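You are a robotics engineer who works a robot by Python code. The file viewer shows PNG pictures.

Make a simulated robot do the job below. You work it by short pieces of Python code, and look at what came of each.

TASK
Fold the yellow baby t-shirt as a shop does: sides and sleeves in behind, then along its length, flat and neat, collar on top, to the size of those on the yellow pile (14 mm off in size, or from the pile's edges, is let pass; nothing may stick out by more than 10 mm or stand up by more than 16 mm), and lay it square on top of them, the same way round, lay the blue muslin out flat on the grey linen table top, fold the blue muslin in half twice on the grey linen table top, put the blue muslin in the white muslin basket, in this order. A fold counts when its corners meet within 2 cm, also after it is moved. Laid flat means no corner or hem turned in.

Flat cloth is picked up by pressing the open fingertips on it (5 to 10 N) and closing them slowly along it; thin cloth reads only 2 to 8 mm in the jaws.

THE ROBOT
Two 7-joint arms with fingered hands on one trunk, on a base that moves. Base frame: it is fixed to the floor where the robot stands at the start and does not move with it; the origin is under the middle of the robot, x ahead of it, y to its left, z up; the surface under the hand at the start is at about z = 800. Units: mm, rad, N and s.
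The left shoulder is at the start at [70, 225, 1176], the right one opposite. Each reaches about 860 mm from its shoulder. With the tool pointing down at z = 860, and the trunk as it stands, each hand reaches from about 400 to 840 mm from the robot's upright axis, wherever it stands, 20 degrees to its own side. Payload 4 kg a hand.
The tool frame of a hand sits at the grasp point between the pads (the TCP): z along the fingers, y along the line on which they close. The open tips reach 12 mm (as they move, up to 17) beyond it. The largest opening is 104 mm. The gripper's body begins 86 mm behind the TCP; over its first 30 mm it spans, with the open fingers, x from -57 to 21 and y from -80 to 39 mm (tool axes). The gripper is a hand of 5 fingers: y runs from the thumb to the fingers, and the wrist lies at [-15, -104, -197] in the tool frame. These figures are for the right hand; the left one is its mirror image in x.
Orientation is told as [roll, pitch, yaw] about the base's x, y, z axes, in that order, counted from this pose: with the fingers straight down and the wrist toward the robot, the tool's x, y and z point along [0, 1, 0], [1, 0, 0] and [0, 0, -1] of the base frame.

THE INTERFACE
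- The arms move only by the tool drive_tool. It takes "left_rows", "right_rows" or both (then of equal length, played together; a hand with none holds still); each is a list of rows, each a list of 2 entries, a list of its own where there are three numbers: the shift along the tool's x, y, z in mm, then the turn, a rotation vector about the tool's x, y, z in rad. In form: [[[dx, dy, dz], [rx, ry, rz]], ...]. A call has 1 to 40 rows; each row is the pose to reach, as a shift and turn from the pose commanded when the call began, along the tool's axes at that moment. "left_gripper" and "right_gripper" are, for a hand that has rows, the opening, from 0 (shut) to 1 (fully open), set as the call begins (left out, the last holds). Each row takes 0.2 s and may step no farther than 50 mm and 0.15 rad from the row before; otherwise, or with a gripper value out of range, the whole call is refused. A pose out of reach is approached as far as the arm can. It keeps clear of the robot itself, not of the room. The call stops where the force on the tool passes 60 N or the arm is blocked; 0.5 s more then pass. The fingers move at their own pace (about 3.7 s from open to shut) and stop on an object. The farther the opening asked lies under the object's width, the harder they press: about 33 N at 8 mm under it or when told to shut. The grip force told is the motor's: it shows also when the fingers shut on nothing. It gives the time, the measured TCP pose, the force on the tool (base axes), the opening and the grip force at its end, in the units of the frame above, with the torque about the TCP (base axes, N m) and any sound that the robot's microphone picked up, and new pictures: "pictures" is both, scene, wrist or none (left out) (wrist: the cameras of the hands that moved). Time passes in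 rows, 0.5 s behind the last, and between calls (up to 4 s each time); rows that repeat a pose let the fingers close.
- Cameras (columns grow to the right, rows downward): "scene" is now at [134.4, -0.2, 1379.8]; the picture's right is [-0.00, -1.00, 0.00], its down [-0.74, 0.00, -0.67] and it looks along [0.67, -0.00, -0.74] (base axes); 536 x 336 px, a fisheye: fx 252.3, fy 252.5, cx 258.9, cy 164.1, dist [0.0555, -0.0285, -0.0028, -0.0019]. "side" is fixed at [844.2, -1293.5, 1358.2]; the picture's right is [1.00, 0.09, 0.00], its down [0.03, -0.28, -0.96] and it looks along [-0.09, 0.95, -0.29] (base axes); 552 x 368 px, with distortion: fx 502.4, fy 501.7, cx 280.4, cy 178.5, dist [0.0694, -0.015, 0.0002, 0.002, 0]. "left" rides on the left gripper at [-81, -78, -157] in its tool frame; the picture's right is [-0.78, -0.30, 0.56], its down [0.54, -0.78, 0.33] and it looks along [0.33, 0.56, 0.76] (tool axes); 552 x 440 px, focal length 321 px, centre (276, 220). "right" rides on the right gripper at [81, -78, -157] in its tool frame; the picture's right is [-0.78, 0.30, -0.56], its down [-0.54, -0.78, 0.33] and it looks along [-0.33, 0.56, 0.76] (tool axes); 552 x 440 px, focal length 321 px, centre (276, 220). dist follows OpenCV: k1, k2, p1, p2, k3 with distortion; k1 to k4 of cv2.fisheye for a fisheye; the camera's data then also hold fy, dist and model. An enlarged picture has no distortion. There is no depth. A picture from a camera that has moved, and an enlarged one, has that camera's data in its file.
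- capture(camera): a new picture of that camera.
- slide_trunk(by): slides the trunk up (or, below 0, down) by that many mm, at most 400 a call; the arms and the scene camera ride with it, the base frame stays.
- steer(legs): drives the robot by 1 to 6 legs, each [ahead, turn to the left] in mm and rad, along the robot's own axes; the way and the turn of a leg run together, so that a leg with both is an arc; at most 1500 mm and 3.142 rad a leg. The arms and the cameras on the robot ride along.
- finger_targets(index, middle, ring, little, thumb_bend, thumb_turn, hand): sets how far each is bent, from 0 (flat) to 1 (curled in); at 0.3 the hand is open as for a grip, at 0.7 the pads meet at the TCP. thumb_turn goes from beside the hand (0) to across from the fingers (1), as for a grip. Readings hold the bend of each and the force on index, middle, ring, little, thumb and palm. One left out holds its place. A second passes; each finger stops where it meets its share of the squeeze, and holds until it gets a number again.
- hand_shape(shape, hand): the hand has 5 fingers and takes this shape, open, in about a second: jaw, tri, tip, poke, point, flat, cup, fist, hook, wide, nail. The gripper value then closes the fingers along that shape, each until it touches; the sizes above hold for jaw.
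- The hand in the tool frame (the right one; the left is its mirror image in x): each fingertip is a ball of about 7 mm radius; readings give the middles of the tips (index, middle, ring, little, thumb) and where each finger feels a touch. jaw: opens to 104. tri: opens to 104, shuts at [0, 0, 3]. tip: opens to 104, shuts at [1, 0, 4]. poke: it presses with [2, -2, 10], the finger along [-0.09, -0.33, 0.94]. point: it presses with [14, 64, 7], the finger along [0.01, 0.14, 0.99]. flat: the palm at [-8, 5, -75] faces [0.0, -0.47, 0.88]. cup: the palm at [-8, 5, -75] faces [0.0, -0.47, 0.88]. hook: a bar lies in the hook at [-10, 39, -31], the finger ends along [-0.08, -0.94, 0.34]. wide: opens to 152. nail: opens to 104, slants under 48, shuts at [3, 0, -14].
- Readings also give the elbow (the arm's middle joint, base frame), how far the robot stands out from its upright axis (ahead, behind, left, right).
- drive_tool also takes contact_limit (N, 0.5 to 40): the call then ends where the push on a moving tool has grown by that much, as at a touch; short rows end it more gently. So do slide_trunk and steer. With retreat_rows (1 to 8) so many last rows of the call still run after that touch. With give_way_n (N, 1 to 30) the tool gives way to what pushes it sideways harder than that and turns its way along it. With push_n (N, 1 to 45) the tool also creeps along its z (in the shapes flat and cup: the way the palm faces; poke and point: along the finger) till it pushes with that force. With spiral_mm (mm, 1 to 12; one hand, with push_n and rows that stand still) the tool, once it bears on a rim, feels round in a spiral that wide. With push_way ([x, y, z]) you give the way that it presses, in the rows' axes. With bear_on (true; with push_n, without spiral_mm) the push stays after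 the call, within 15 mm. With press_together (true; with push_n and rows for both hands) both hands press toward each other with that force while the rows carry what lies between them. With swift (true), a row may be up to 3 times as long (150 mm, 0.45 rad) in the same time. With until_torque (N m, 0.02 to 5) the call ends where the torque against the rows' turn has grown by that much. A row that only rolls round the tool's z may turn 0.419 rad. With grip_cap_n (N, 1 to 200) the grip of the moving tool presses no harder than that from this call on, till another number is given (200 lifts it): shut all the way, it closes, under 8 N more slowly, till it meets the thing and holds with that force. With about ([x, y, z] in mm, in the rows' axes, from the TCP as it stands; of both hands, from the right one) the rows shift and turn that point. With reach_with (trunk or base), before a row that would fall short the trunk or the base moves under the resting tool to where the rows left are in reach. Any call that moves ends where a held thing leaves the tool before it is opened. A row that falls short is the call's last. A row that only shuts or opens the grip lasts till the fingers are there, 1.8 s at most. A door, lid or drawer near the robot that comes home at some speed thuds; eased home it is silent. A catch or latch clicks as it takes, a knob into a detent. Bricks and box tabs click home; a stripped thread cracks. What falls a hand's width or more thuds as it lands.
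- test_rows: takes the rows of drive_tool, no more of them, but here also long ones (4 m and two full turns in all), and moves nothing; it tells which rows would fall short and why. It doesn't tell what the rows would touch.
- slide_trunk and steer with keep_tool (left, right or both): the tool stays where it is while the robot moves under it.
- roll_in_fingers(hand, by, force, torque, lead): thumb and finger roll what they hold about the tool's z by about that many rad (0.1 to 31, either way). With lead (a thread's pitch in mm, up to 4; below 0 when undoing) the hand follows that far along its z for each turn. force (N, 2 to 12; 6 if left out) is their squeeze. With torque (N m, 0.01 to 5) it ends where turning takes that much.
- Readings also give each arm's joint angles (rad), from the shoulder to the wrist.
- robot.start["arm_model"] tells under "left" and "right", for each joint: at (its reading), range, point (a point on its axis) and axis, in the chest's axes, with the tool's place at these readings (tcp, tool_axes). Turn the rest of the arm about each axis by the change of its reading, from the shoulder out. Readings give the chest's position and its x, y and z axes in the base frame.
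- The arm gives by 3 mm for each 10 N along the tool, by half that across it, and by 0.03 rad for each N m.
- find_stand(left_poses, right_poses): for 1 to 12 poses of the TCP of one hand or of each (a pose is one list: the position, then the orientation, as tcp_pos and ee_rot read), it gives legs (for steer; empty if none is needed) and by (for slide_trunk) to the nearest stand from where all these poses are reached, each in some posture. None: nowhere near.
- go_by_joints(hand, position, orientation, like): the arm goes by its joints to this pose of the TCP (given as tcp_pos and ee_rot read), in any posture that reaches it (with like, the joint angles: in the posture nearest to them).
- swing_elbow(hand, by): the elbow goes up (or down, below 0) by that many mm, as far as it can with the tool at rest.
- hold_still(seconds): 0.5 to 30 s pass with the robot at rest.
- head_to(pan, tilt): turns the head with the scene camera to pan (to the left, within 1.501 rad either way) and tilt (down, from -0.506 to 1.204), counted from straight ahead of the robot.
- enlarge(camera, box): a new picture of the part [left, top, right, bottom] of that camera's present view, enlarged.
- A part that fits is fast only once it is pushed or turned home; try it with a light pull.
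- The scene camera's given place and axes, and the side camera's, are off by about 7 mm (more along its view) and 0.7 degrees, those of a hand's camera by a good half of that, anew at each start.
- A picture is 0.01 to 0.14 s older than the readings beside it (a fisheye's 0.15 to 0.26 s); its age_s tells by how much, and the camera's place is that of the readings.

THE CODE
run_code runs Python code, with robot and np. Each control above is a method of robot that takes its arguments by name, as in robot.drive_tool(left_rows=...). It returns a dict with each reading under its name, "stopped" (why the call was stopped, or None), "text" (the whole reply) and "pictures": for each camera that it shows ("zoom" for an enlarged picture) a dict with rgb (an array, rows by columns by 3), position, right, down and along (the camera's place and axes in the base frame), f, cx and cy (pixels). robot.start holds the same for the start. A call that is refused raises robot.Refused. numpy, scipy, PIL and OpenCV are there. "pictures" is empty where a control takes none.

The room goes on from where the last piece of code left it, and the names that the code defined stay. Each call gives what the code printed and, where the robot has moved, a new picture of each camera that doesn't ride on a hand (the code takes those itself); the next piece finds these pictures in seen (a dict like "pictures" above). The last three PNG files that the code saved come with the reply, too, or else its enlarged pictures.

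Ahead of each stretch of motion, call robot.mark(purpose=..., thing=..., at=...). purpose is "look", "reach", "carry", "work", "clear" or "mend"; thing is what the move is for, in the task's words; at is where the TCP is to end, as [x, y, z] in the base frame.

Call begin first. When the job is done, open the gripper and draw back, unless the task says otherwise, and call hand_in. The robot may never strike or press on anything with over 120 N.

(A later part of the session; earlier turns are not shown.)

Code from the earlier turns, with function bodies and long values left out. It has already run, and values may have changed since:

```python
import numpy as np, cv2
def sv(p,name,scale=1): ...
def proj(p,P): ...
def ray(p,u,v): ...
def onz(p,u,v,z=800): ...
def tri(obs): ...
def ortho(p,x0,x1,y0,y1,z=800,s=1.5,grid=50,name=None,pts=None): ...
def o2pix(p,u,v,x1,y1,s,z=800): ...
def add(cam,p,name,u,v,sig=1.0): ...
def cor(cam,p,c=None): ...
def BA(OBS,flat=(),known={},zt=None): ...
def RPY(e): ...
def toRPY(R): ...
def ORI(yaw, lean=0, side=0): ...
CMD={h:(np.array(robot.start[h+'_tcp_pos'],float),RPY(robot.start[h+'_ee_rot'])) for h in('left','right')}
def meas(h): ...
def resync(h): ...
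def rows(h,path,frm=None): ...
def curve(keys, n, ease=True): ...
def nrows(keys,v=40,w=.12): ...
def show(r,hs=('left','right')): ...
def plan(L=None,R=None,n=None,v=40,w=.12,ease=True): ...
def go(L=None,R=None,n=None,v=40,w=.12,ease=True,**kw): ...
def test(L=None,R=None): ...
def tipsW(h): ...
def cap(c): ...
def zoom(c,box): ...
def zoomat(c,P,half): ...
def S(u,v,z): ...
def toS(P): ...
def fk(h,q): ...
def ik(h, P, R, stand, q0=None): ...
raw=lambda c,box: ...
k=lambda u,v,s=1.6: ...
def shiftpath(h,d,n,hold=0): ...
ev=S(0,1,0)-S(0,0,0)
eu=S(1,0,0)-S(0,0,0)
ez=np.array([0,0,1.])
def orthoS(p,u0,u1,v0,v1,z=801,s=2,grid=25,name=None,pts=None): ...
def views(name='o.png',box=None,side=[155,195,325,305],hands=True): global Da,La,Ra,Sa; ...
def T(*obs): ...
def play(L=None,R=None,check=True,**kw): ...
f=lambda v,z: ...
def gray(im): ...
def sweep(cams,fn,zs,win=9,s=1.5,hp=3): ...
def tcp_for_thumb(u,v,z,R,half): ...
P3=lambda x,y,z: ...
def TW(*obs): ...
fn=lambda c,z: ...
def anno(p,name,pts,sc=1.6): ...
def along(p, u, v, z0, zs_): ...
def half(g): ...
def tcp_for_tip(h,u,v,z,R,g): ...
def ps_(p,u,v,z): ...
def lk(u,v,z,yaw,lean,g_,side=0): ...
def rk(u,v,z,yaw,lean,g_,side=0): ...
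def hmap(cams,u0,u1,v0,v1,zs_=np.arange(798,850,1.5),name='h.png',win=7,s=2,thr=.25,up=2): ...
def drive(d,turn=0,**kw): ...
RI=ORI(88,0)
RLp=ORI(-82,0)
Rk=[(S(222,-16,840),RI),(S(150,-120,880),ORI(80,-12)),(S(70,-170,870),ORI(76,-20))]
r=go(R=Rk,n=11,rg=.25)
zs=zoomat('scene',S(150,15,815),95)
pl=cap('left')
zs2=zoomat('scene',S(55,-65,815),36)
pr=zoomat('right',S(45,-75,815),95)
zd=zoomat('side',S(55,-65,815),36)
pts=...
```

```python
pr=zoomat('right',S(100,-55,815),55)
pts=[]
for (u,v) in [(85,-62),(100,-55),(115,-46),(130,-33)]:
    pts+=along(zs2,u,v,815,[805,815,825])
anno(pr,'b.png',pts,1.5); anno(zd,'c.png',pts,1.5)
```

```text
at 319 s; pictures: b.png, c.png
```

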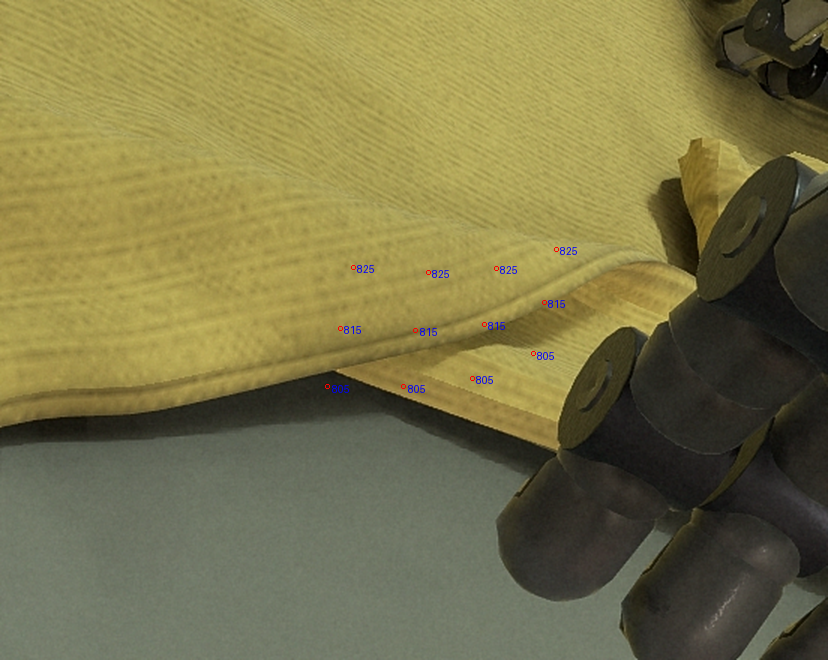

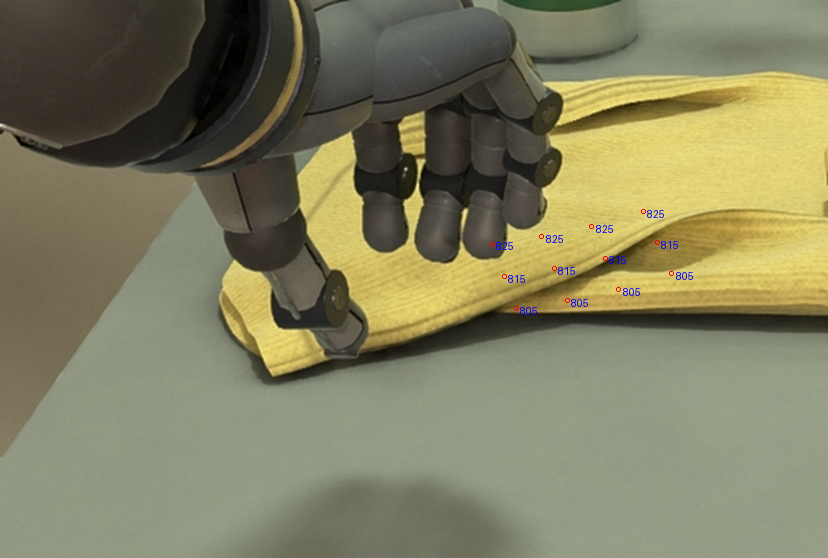

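```python
RS=ORI(94,-18); g0=.28
pA=tcp_for_thumb(33,-111,810,RS,half(g0)); pB=tcp_for_thumb(33,-83,809.7,RS,7.5)
robot.mark(purpose='reach',thing='yellow baby t-shirt',at=list(map(float,pB)))
r=go(R=[(pA+np.array([3,-12,22]),RS),(pA,RS)],n=7,rg=g0)
print([ (np.round(toS(p),0),round(p[2])) for p in tipsW('right')])
pr=zoomat('right',CMD['right'][0],130); sv(pr,'a.png',1.4)
r=play(R=shiftpath('right',pB-pA,6,2),rg=0,grip_cap_n=10)
pr=zoomat('right',CMD['right'][0],130); sv(pr,'b.png',1.4)
```

```text
t 321.2 stopped None
  right [491.6, -193.5, 820.0] [-0.   -0.32  1.65] F [0.8, -1.6, -0.3] w 29.0 g 0.1 ff [0.0, 0.0, 0.1, 0.0, 0.0, 0.0]
[(array([ 24., -70.]), 823), (array([ 42., -69.]), 823), (array([ 59., -69.]), 826), (array([ 73., -71.]), 839), (array([  33., -112.]), 810)]
t 325.1 stopped None
  right [491.1, -179.7, 815.2] [-0.   -0.32  1.65] F [0.7, -0.8, 0.8] w 0.0 g 10.1 ff [0.0, 0.0, 0.1, 0.0, 0.1, 0.0]
at 325 s; pictures: scene, side, a.png, b.png
```

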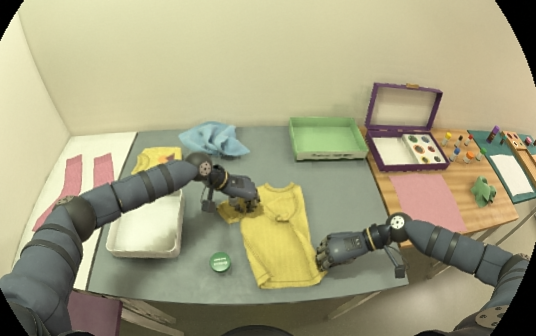

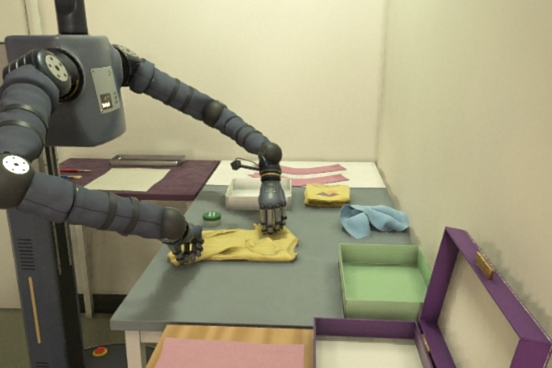

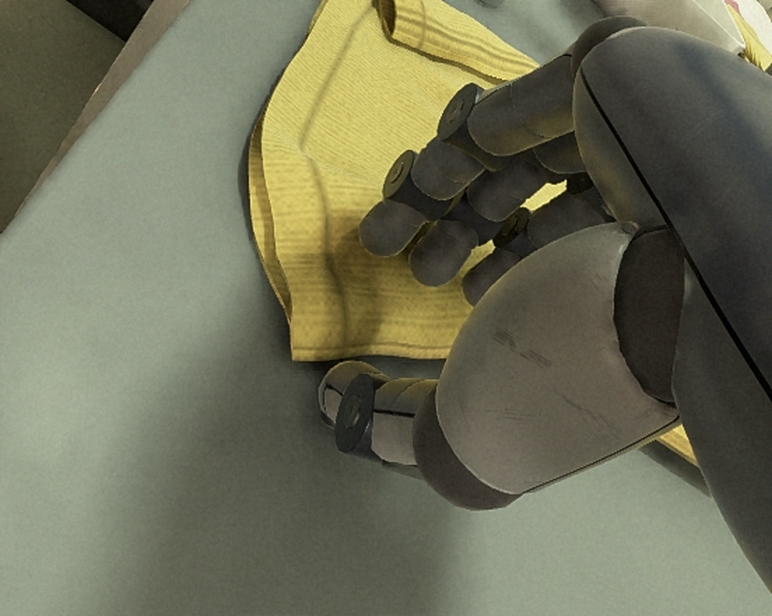

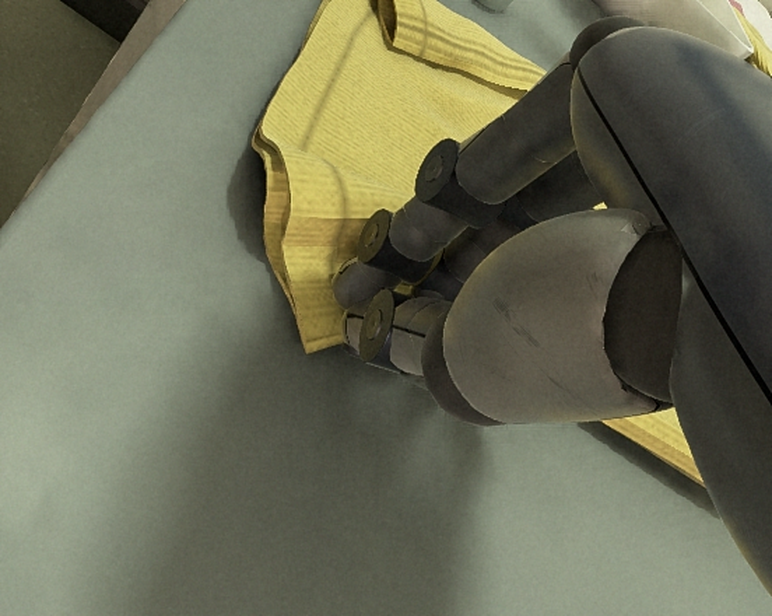

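```python
robot.mark(purpose='work',thing='yellow baby t-shirt',at=list(map(float,S(12,-4,822))))
r=go(R=[(S(30,-78,838),ORI(92,-14))],n=4)
pr=zoomat('right',CMD['right'][0]-ez*10,150); sv(pr,'b.png',1.4)
zd=zoomat('side',S(55,-65,820),40); sv(zd,'c.png',1.4)
```

```text
t 326.4 stopped None
  right [488.5, -180.6, 838.5] [-0.   -0.25  1.61] F [0.5, -0.8, -1.2] w 0.0 g 3.1 ff [0.1, 0.0, 0.1, 0.0, 0.0, 0.1]
at 328 s; pictures: scene, side, b.png, c.png
```

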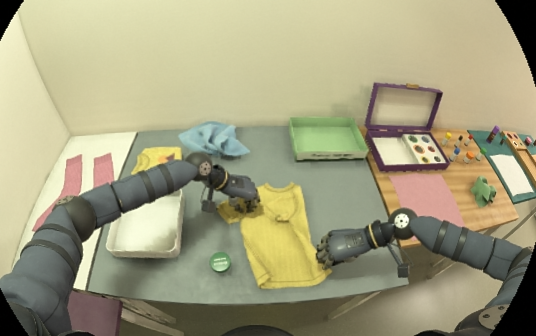

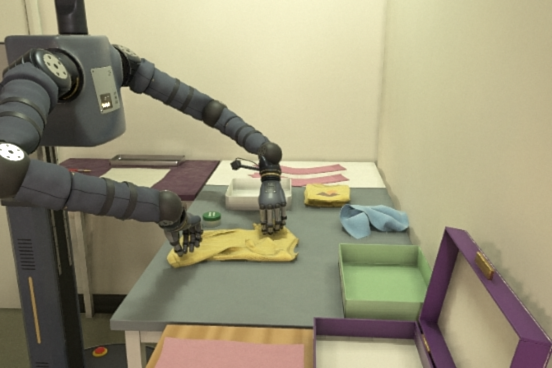

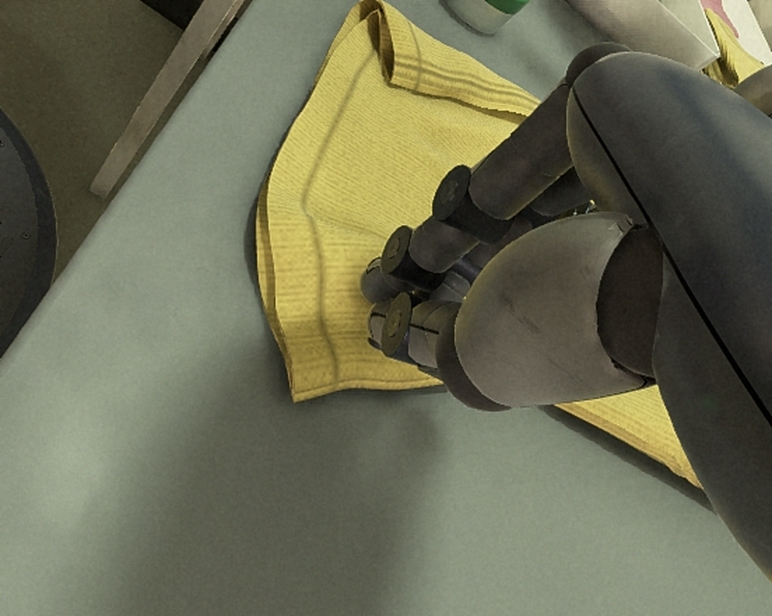

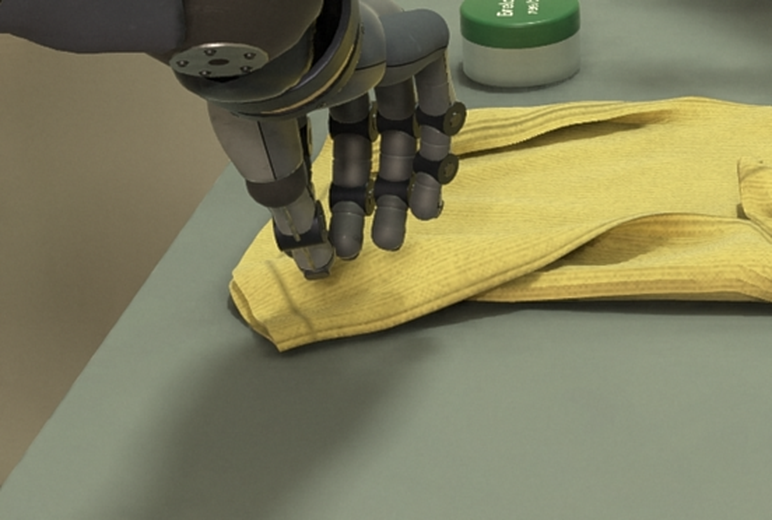

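```python
RS=ORI(94,0); g0=.3
pA=S(30,-87,822)
robot.mark(purpose='mend',thing='yellow baby t-shirt',at=list(map(float,S(30,-72,813))))
r=go(R=[(S(30,-86,840),ORI(94,-6)),(pA,RS),(pA-ez*9,RS)],n=7,rg=g0)
r=play(R=shiftpath('right',[0,0,0],3),push_n=8)
pr=zoomat('right',CMD['right'][0],130); sv(pr,'a.png',1.4)
d=RS[:,1]*16
r=play(R=shiftpath('right',d,6,2),rg=0,push_n=8,grip_cap_n=12)
pr=zoomat('right',CMD['right'][0],130); sv(pr,'b.png',1.4)
```

```text
t 330.3 stopped None
  right [489.2, -189.5, 813.5] [ 0.   -0.    1.65] F [0.3, 0.4, 2.1] w 33.6 g 0.0 ff [0.0, 0.0, 0.0, 0.0, 0.0, 0.0]
t 331.3 stopped None
  right [489.4, -188.2, 812.9] [-0.   -0.01  1.65] F [0.6, -0.1, 8.2] w 31.5 g 0.1 ff [0.0, 0.1, 0.0, 0.0, 0.0, 0.0]
t 333.4 stopped None
  right [488.1, -173.7, 812.5] [-0.   -0.    1.65] F [0.0, -2.4, 7.6] w 0.0 g 12.3 ff [0.1, 0.0, 0.0, 0.1, 0.0, 0.0]
at 334 s; pictures: scene, side, a.png, b.png
```

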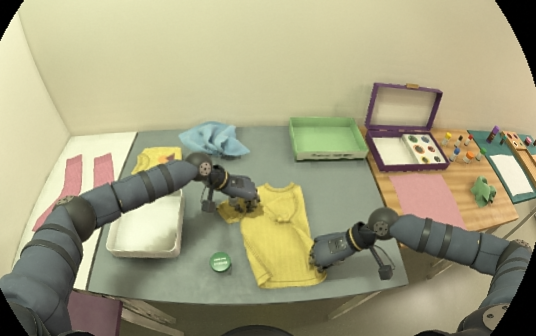

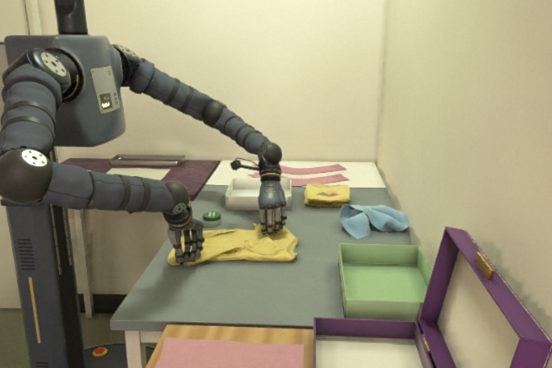

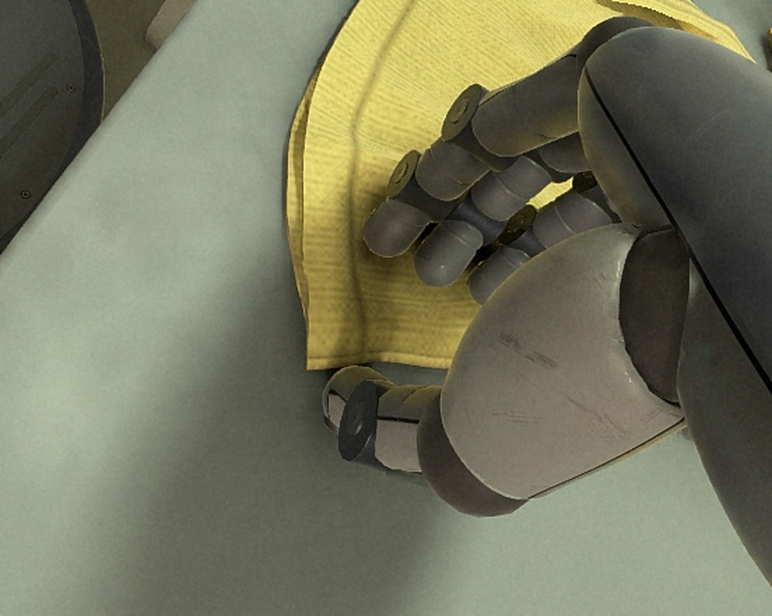

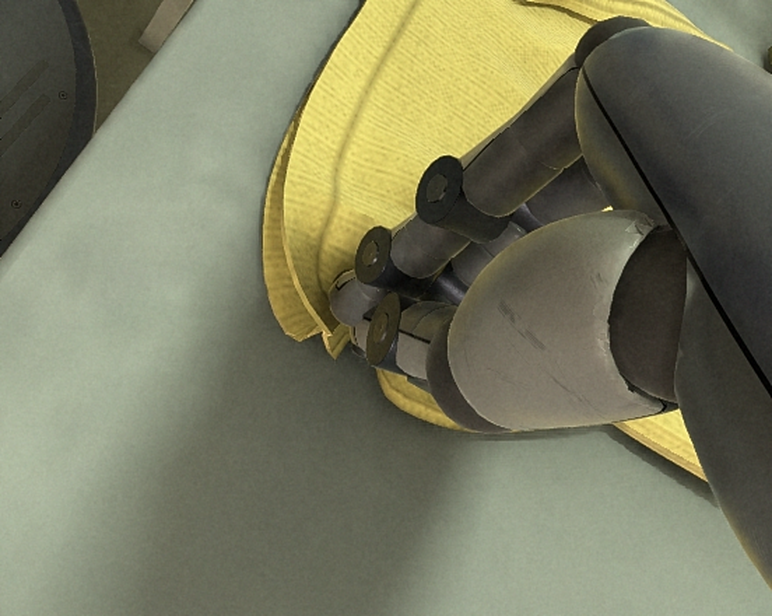

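```python
robot.mark(purpose='work',thing='yellow baby t-shirt',at=list(map(float,S(12,-10,822))))
r=go(R=[(S(28,-68,832),ORI(92,0)),(S(20,-52,850),ORI(90,6))],n=5)
pr=zoomat('right',CMD['right'][0]-ez*15,170); sv(pr,'b.png',1.4)
zd=zoomat('side',S(55,-55,825),42); sv(zd,'c.png',1.4)
zs=zoomat('scene',S(60,-20,815),55); sv(zs,'a.png',1.4)
```

```text
t 335.2 stopped None
  right [477.8, -155.1, 849.8] [0.   0.1  1.57] F [0.1, -1.3, 0.2] w 0.0 g 3.4 ff [0.0, 0.0, 0.0, 0.0, 0.0, 0.1]
at 337 s; pictures: scene, side, b.png, c.png, a.png
```

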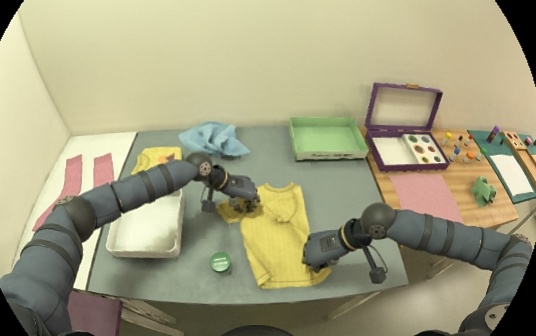

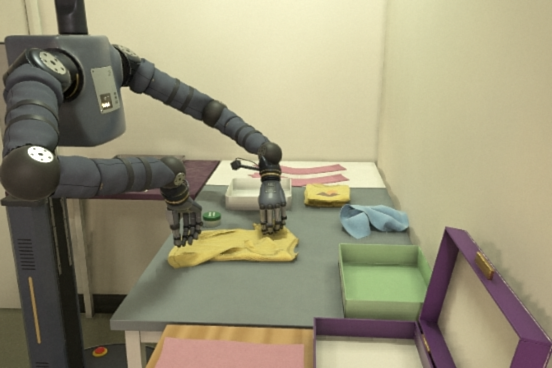

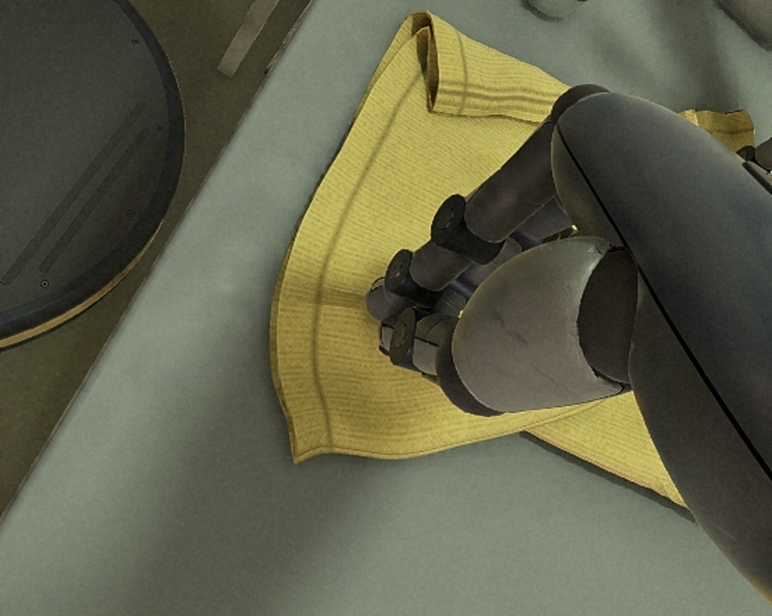

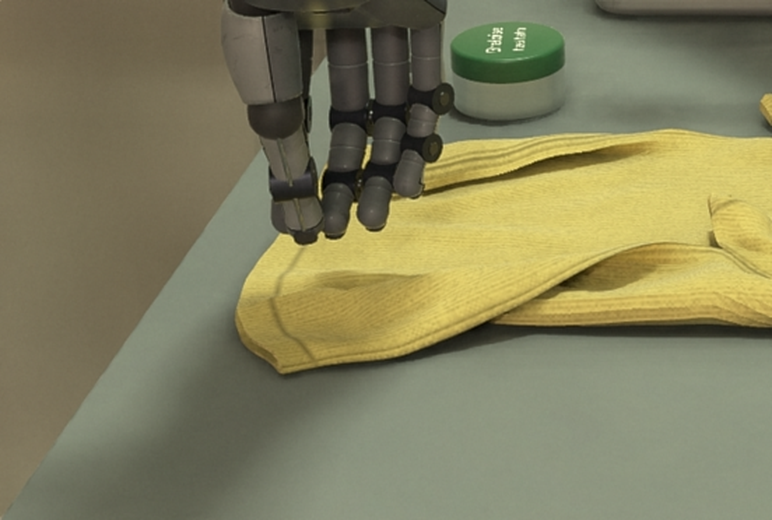

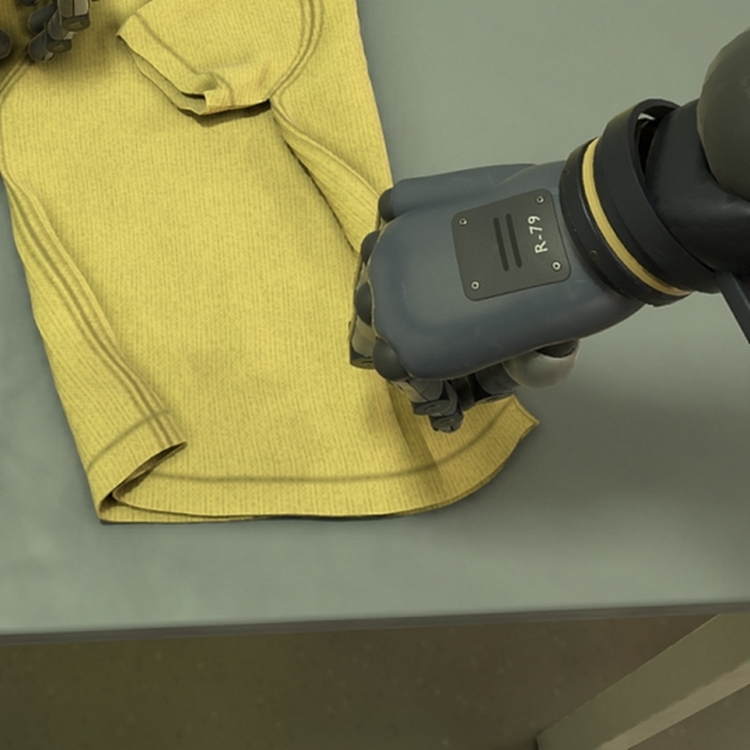

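```python
for (a,b) in [(295,461),(330,455),(400,458),(470,445),(520,432),(275,370),(272,320)]:
    print((a,b),np.round(toS(onz(pr,*k(a,b,1.4),805)),0))
orthoS(pr,-30,130,-130,20,z=806,s=5,name='a.png')
```

```text
(295, 461) [  21. -104.]
(330, 455) [ 32. -98.]
(400, 458) [ 60. -89.]
(470, 445) [ 89. -74.]
(520, 432) [113. -60.]
(275, 370) [  1. -80.]
(272, 320) [ -8. -65.]
at 337 s; pictures: a.png
```

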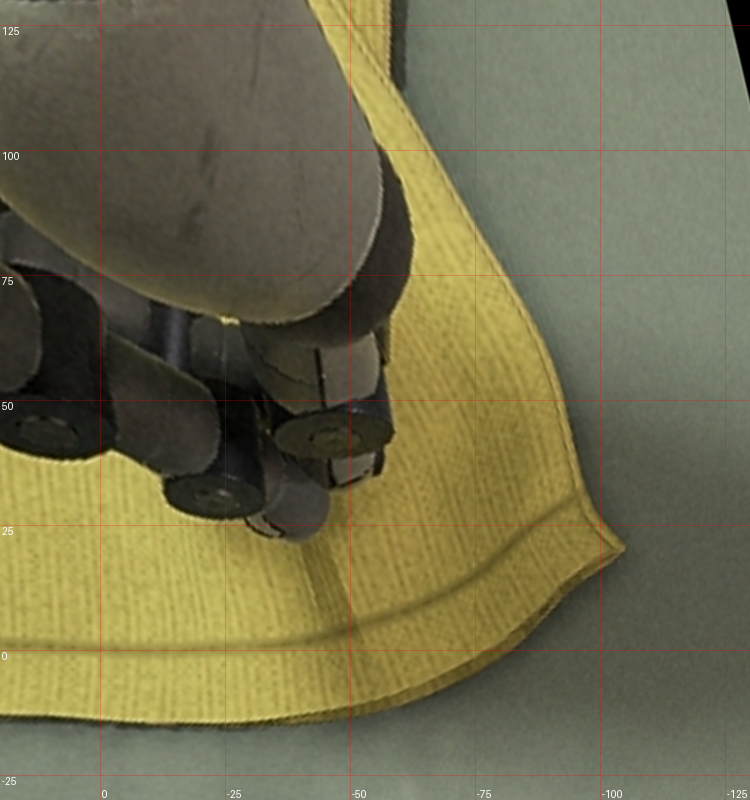

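```python
pts=[]
for (u,v) in [(21,-104),(11,-91),(1,-80),(-7,-66)]:
    pts+=along(pr,u,v,806,[802,810,818])
zs=zoomat('scene',S(10,-75,810),24); zd=zoomat('side',S(15,-80,810),24)
anno(zs,'a.png',pts,1.5); anno(zd,'c.png',pts,1.5)
```

```text
at 337 s; pictures: a.png, c.png
```

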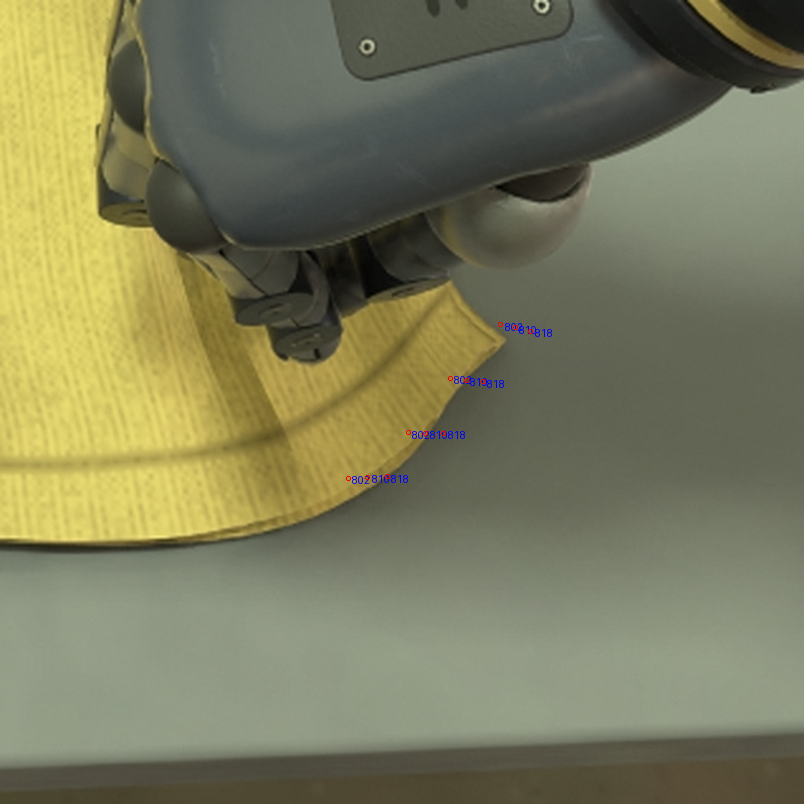

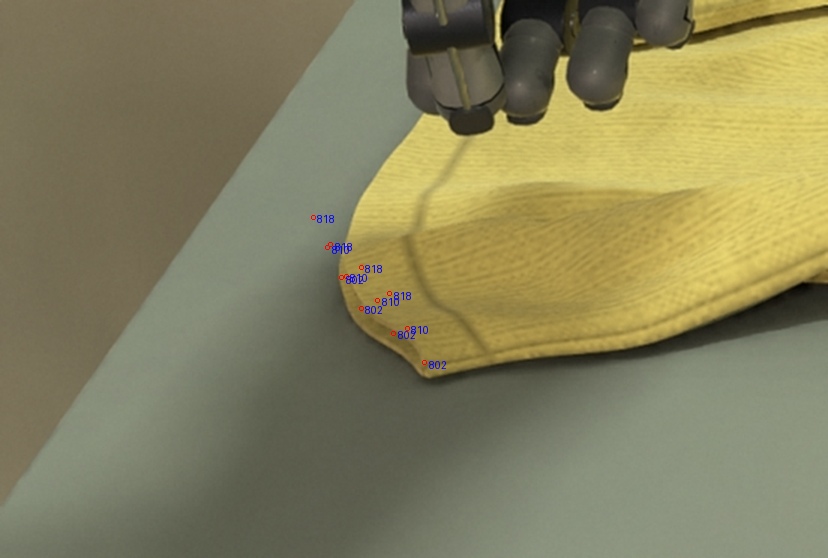

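```python
RS=ORI(23.5,0); g0=.31
pA=S(49,-79.5,822)
robot.mark(purpose='mend',thing='yellow baby t-shirt',at=list(map(float,pA-ez*9)))
pl_=plan(R=[(S(40,-72,848),ORI(45,2)),(pA+ez*12,RS),(pA-ez*8,RS)])
r=play(**pl_,rg=g0)
r=play(R=shiftpath('right',[0,0,0],3),push_n=8)
pr=zoomat('right',CMD['right'][0],130); sv(pr,'a.png',1.4)
r=play(R=shiftpath('right',RS[:,1]*12,6,2),rg=0,push_n=8,grip_cap_n=14)
pr=zoomat('right',CMD['right'][0],130); sv(pr,'b.png',1.4)
print(toS(CMD['right'][0]))
r=go(R=[(CMD['right'][0]+ez*20+ev*2-eu*3,RS)],n=3)
pr=zoomat('right',CMD['right'][0],170); sv(pr,'c.png',1.4)
```

```text
t 340.5 stopped None
  right [507.9, -181.0, 813.7] [ 0.  -0.   0.4] F [1.1, -0.7, 0.8] w 33.6 g 0.0 ff [0.0, 0.0, 0.1, 0.0, 0.0, 0.0]
t 341.6 stopped None
  right [507.8, -180.6, 812.6] [ 0.  -0.   0.4] F [1.3, -1.2, 7.2] w 35.0 g 5.1 ff [0.0, 0.0, 0.0, 0.0, 0.0, 0.0]
t 343.6 stopped None
  right [519.0, -175.7, 811.4] [ 0.   -0.    0.41] F [-0.2, -3.4, 9.4] w 11.5 g 13.3 ff [0.0, 0.1, 0.1, 0.1, 0.0, 0.0]
[ 60.11534644 -74.02103113]
t 344.7 stopped None
  right [515.6, -174.9, 826.8] [0.   0.   0.41] F [1.0, -2.4, -1.0] w 6.3 g 13.7 ff [0.1, 0.0, 0.1, 0.0, 0.0, 0.0]
at 345 s; pictures: scene, side, a.png, b.png, c.png
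```

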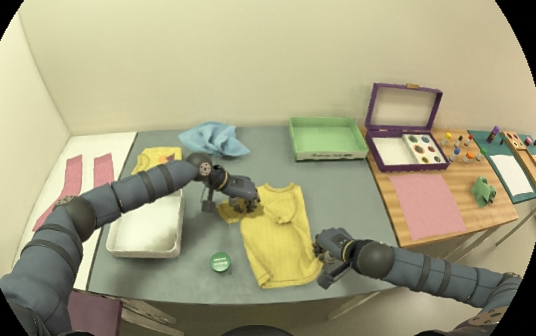

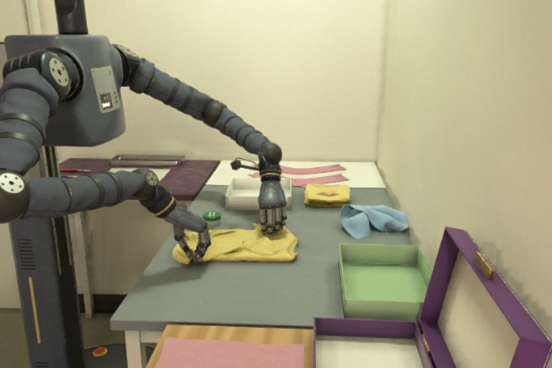

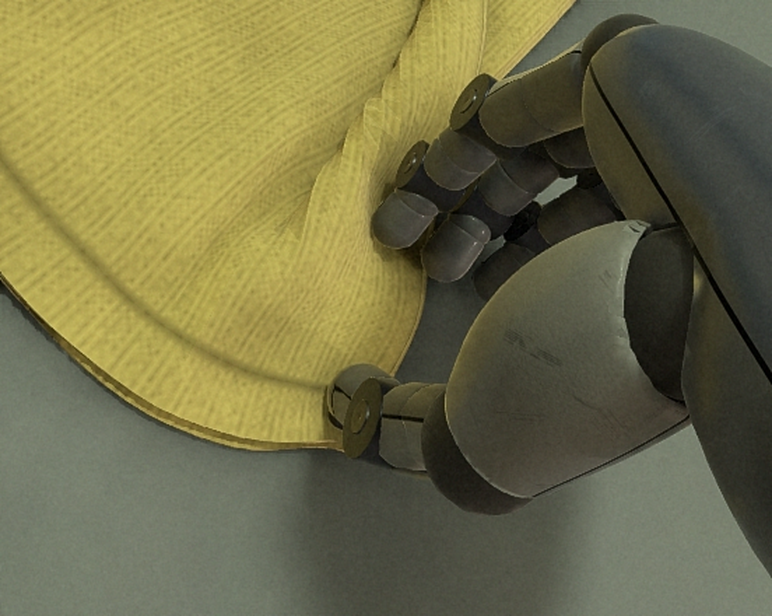

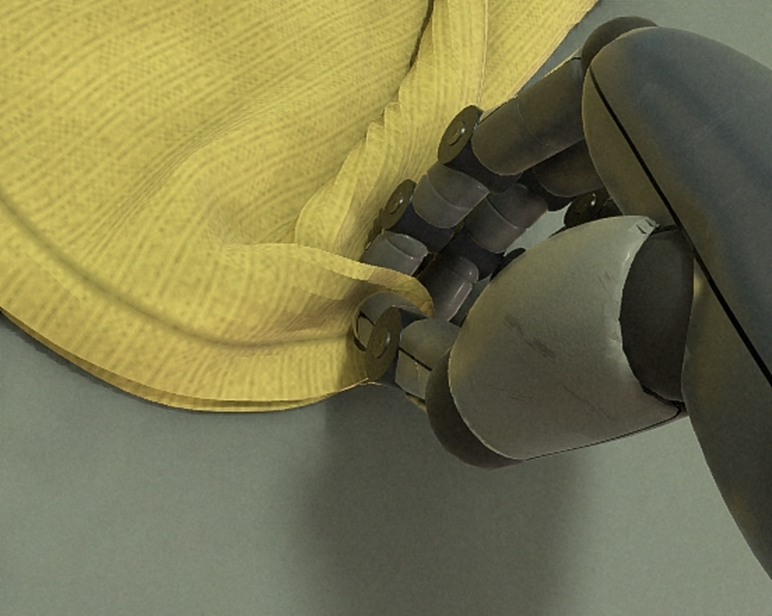

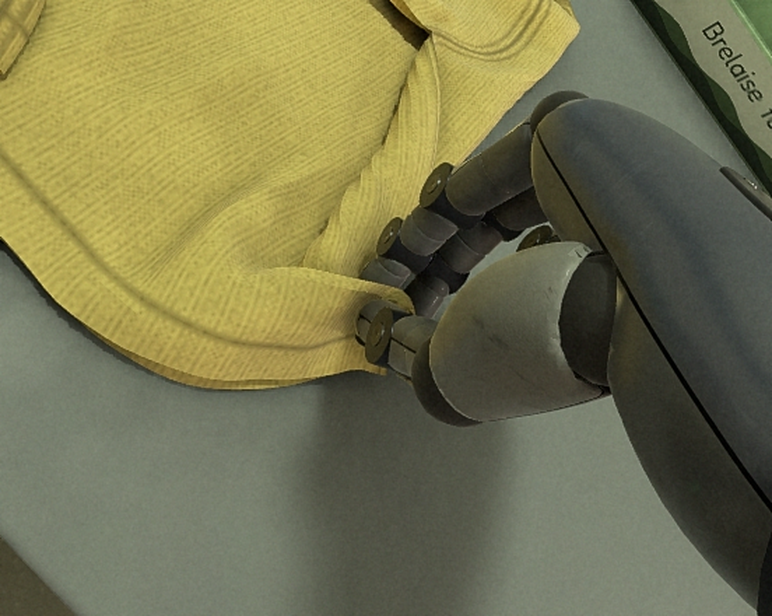

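```python
resync('right')
Rk=[(S(46,-67,846),ORI(20,0,-8)),(S(37,-50,857),ORI(14,-4,-18)),(S(35,-26,848),ORI(10,-8,-28)),(S(36,-10,832),ORI(8,-10,-34))]
robot.mark(purpose='work',thing='yellow baby t-shirt',at=list(map(float,Rk[-1][0])))
pl_=plan(R=Rk,n=10); t=test(R=pl_['R'])
if 'every row' in t['text']:
    r=play(**pl_)
    pr=cap('right'); sv(pr,'b.png',1.6)
    zd=zoomat('side',S(65,-45,825),48); sv(zd,'c.png',1.4)
    pl=cap('left'); sv(pl,'a.png',1.6)
```

```text
every row is in reach
right fingertips at the last pose, as now bent (base frame): [[504.0, -107.0, 827.0], [504.0, -121.0, 836.0], [502.0, -134.0, 848.0], [502.0, -139.0, 868.0], [489.0, -112.0, 830.0]]
t 347.2 stopped None
  right [492.4, -111.9, 832.6] [-0.6  -0.14  0.24] F [1.4, -0.4, 0.0] w 5.6 g 14.3 ff [0.0, 0.0, 0.0, 0.1, 0.1, 0.0]
at 347 s; pictures: scene, side, b.png, c.png, a.png
```

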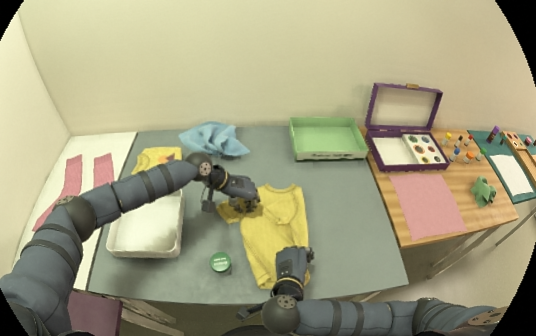

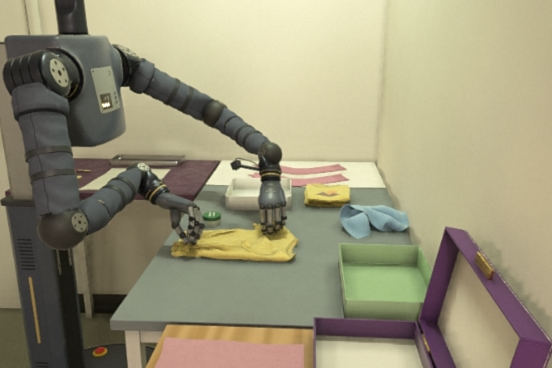

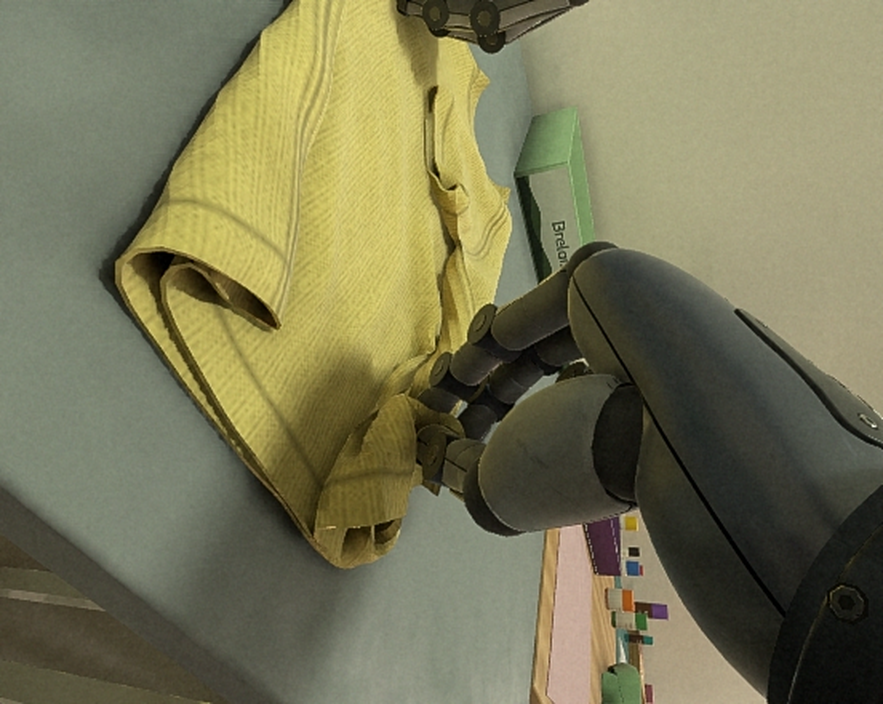

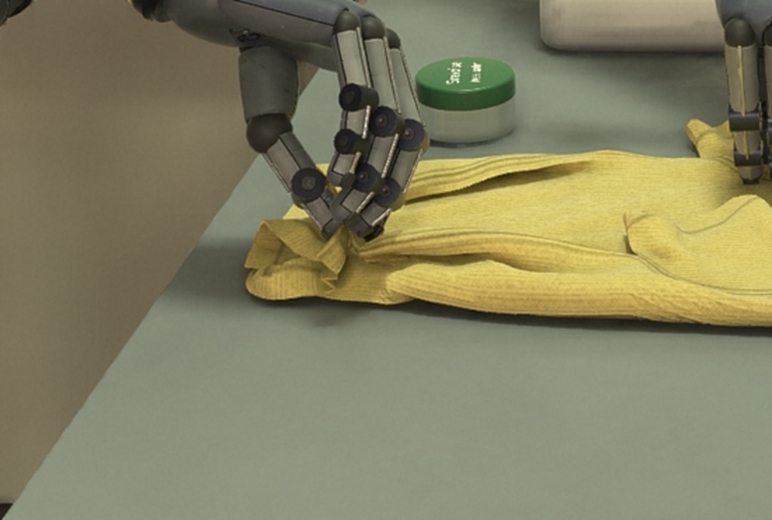

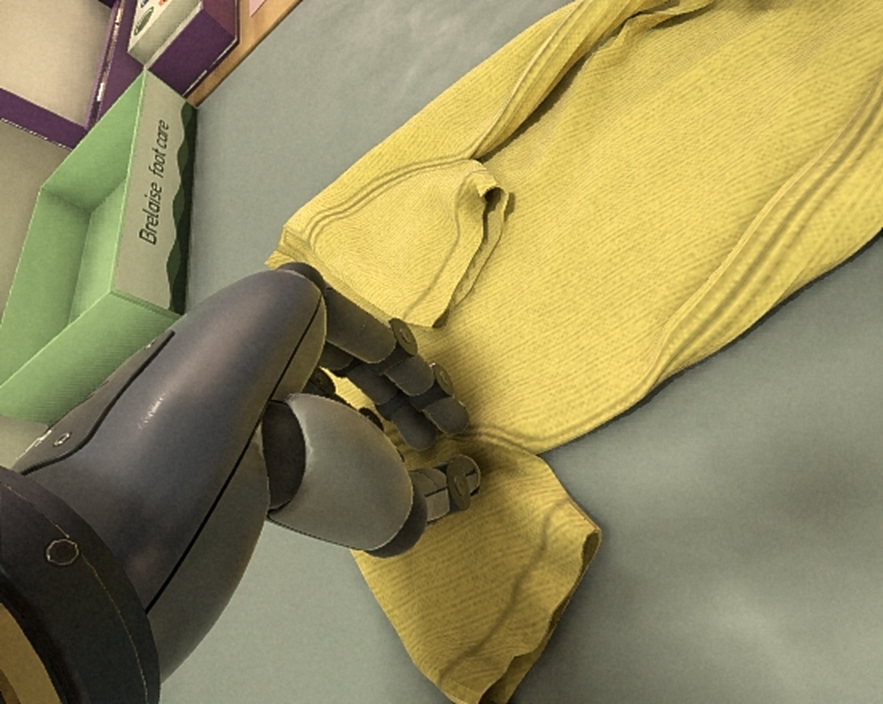

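```python
Rk=[(S(33,-4,842),ORI(7,-10,-40)),(S(32,10,834),ORI(6,-10,-46))]
r=go(R=Rk,n=5)
pr=cap('right'); sv(pr,'b.png',1.6)
zd=zoomat('side',S(65,-45,825),48); sv(zd,'c.png',1.4)
zs=zoomat('scene',S(90,0,815),62); orthoS(zs,-50,230,-110,160,z=806,s=3,name='a.png')
```

```text
t 348.7 stopped None
  right [487.7, -92.2, 834.6] [-0.81 -0.12  0.23] F [2.0, -1.0, 0.4] w 5.6 g 14.2 ff [0.0, 0.1, 0.0, 0.1, 0.1, 0.0]
at 349 s; pictures: scene, side, b.png, c.png, a.png
```

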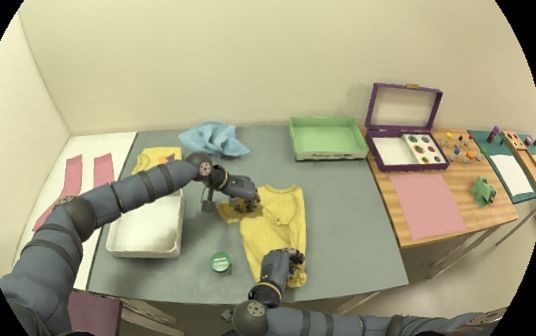

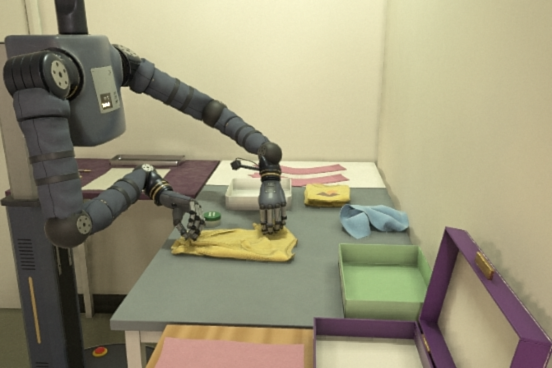

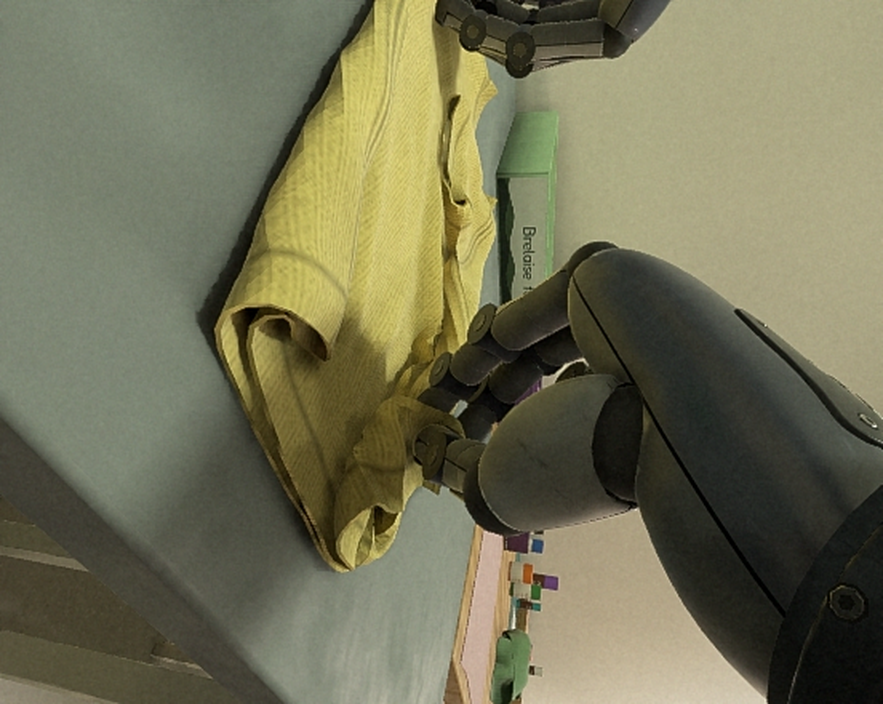

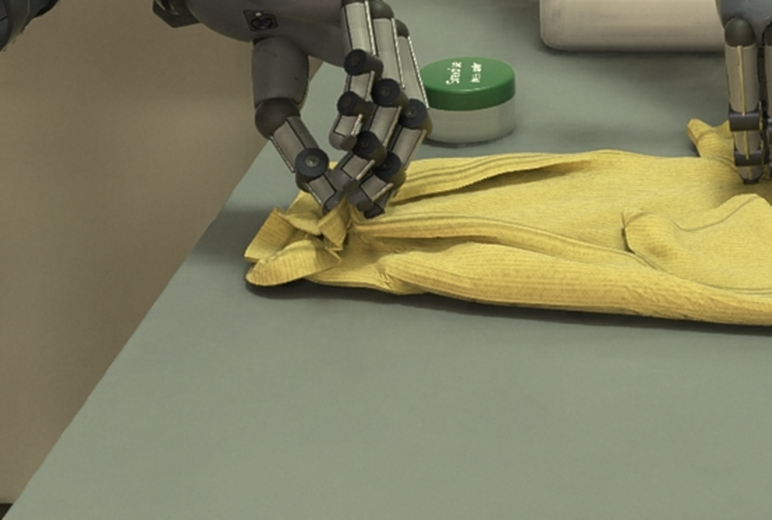

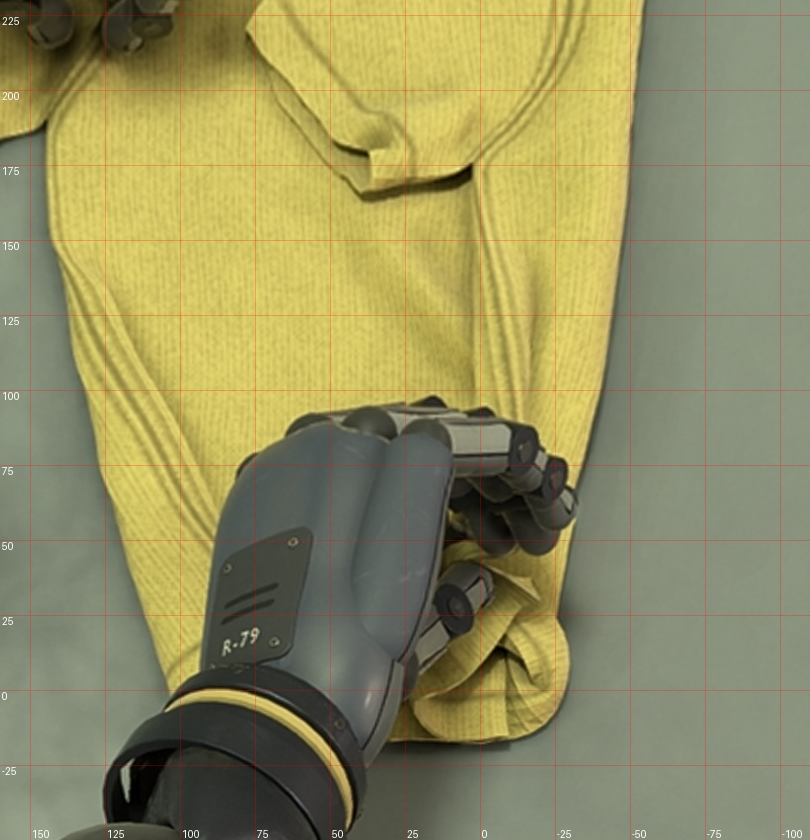

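```python
Rk=[(S(38,-20,852),ORI(7,-8,-40)),(S(41,-50,858),ORI(7,-8,-36)),(S(41,-36,846),ORI(6,-8,-42)),(S(40,-20,830),ORI(6,-8,-46))]
r=go(R=Rk,n=11)
zs=zoomat('scene',S(90,0,815),62); orthoS(zs,-50,230,-110,160,z=806,s=3,name='a.png')
r=play(R=shiftpath('right',ez*3,3,4),rg=.3)
pr=cap('right'); sv(pr,'b.png',1.6)
zd=zoomat('side',S(65,-45,825),48); sv(zd,'c.png',1.4)
```

```text
t 351.3 stopped None
  right [497.2, -122.0, 829.7] [-0.8  -0.09  0.21] F [0.4, -0.9, 0.5] w 5.6 g 14.1 ff [0.0, 0.0, 0.1, 0.0, 0.1, 0.0]
t 353.5 stopped None
  right [496.7, -122.0, 833.0] [-0.8  -0.09  0.21] F [0.5, -0.7, -0.3] w 31.8 g 0.0 ff [0.0, 0.0, 0.0, 0.0, 0.0, 0.1]
at 354 s; pictures: scene, side, a.png, b.png, c.png
```

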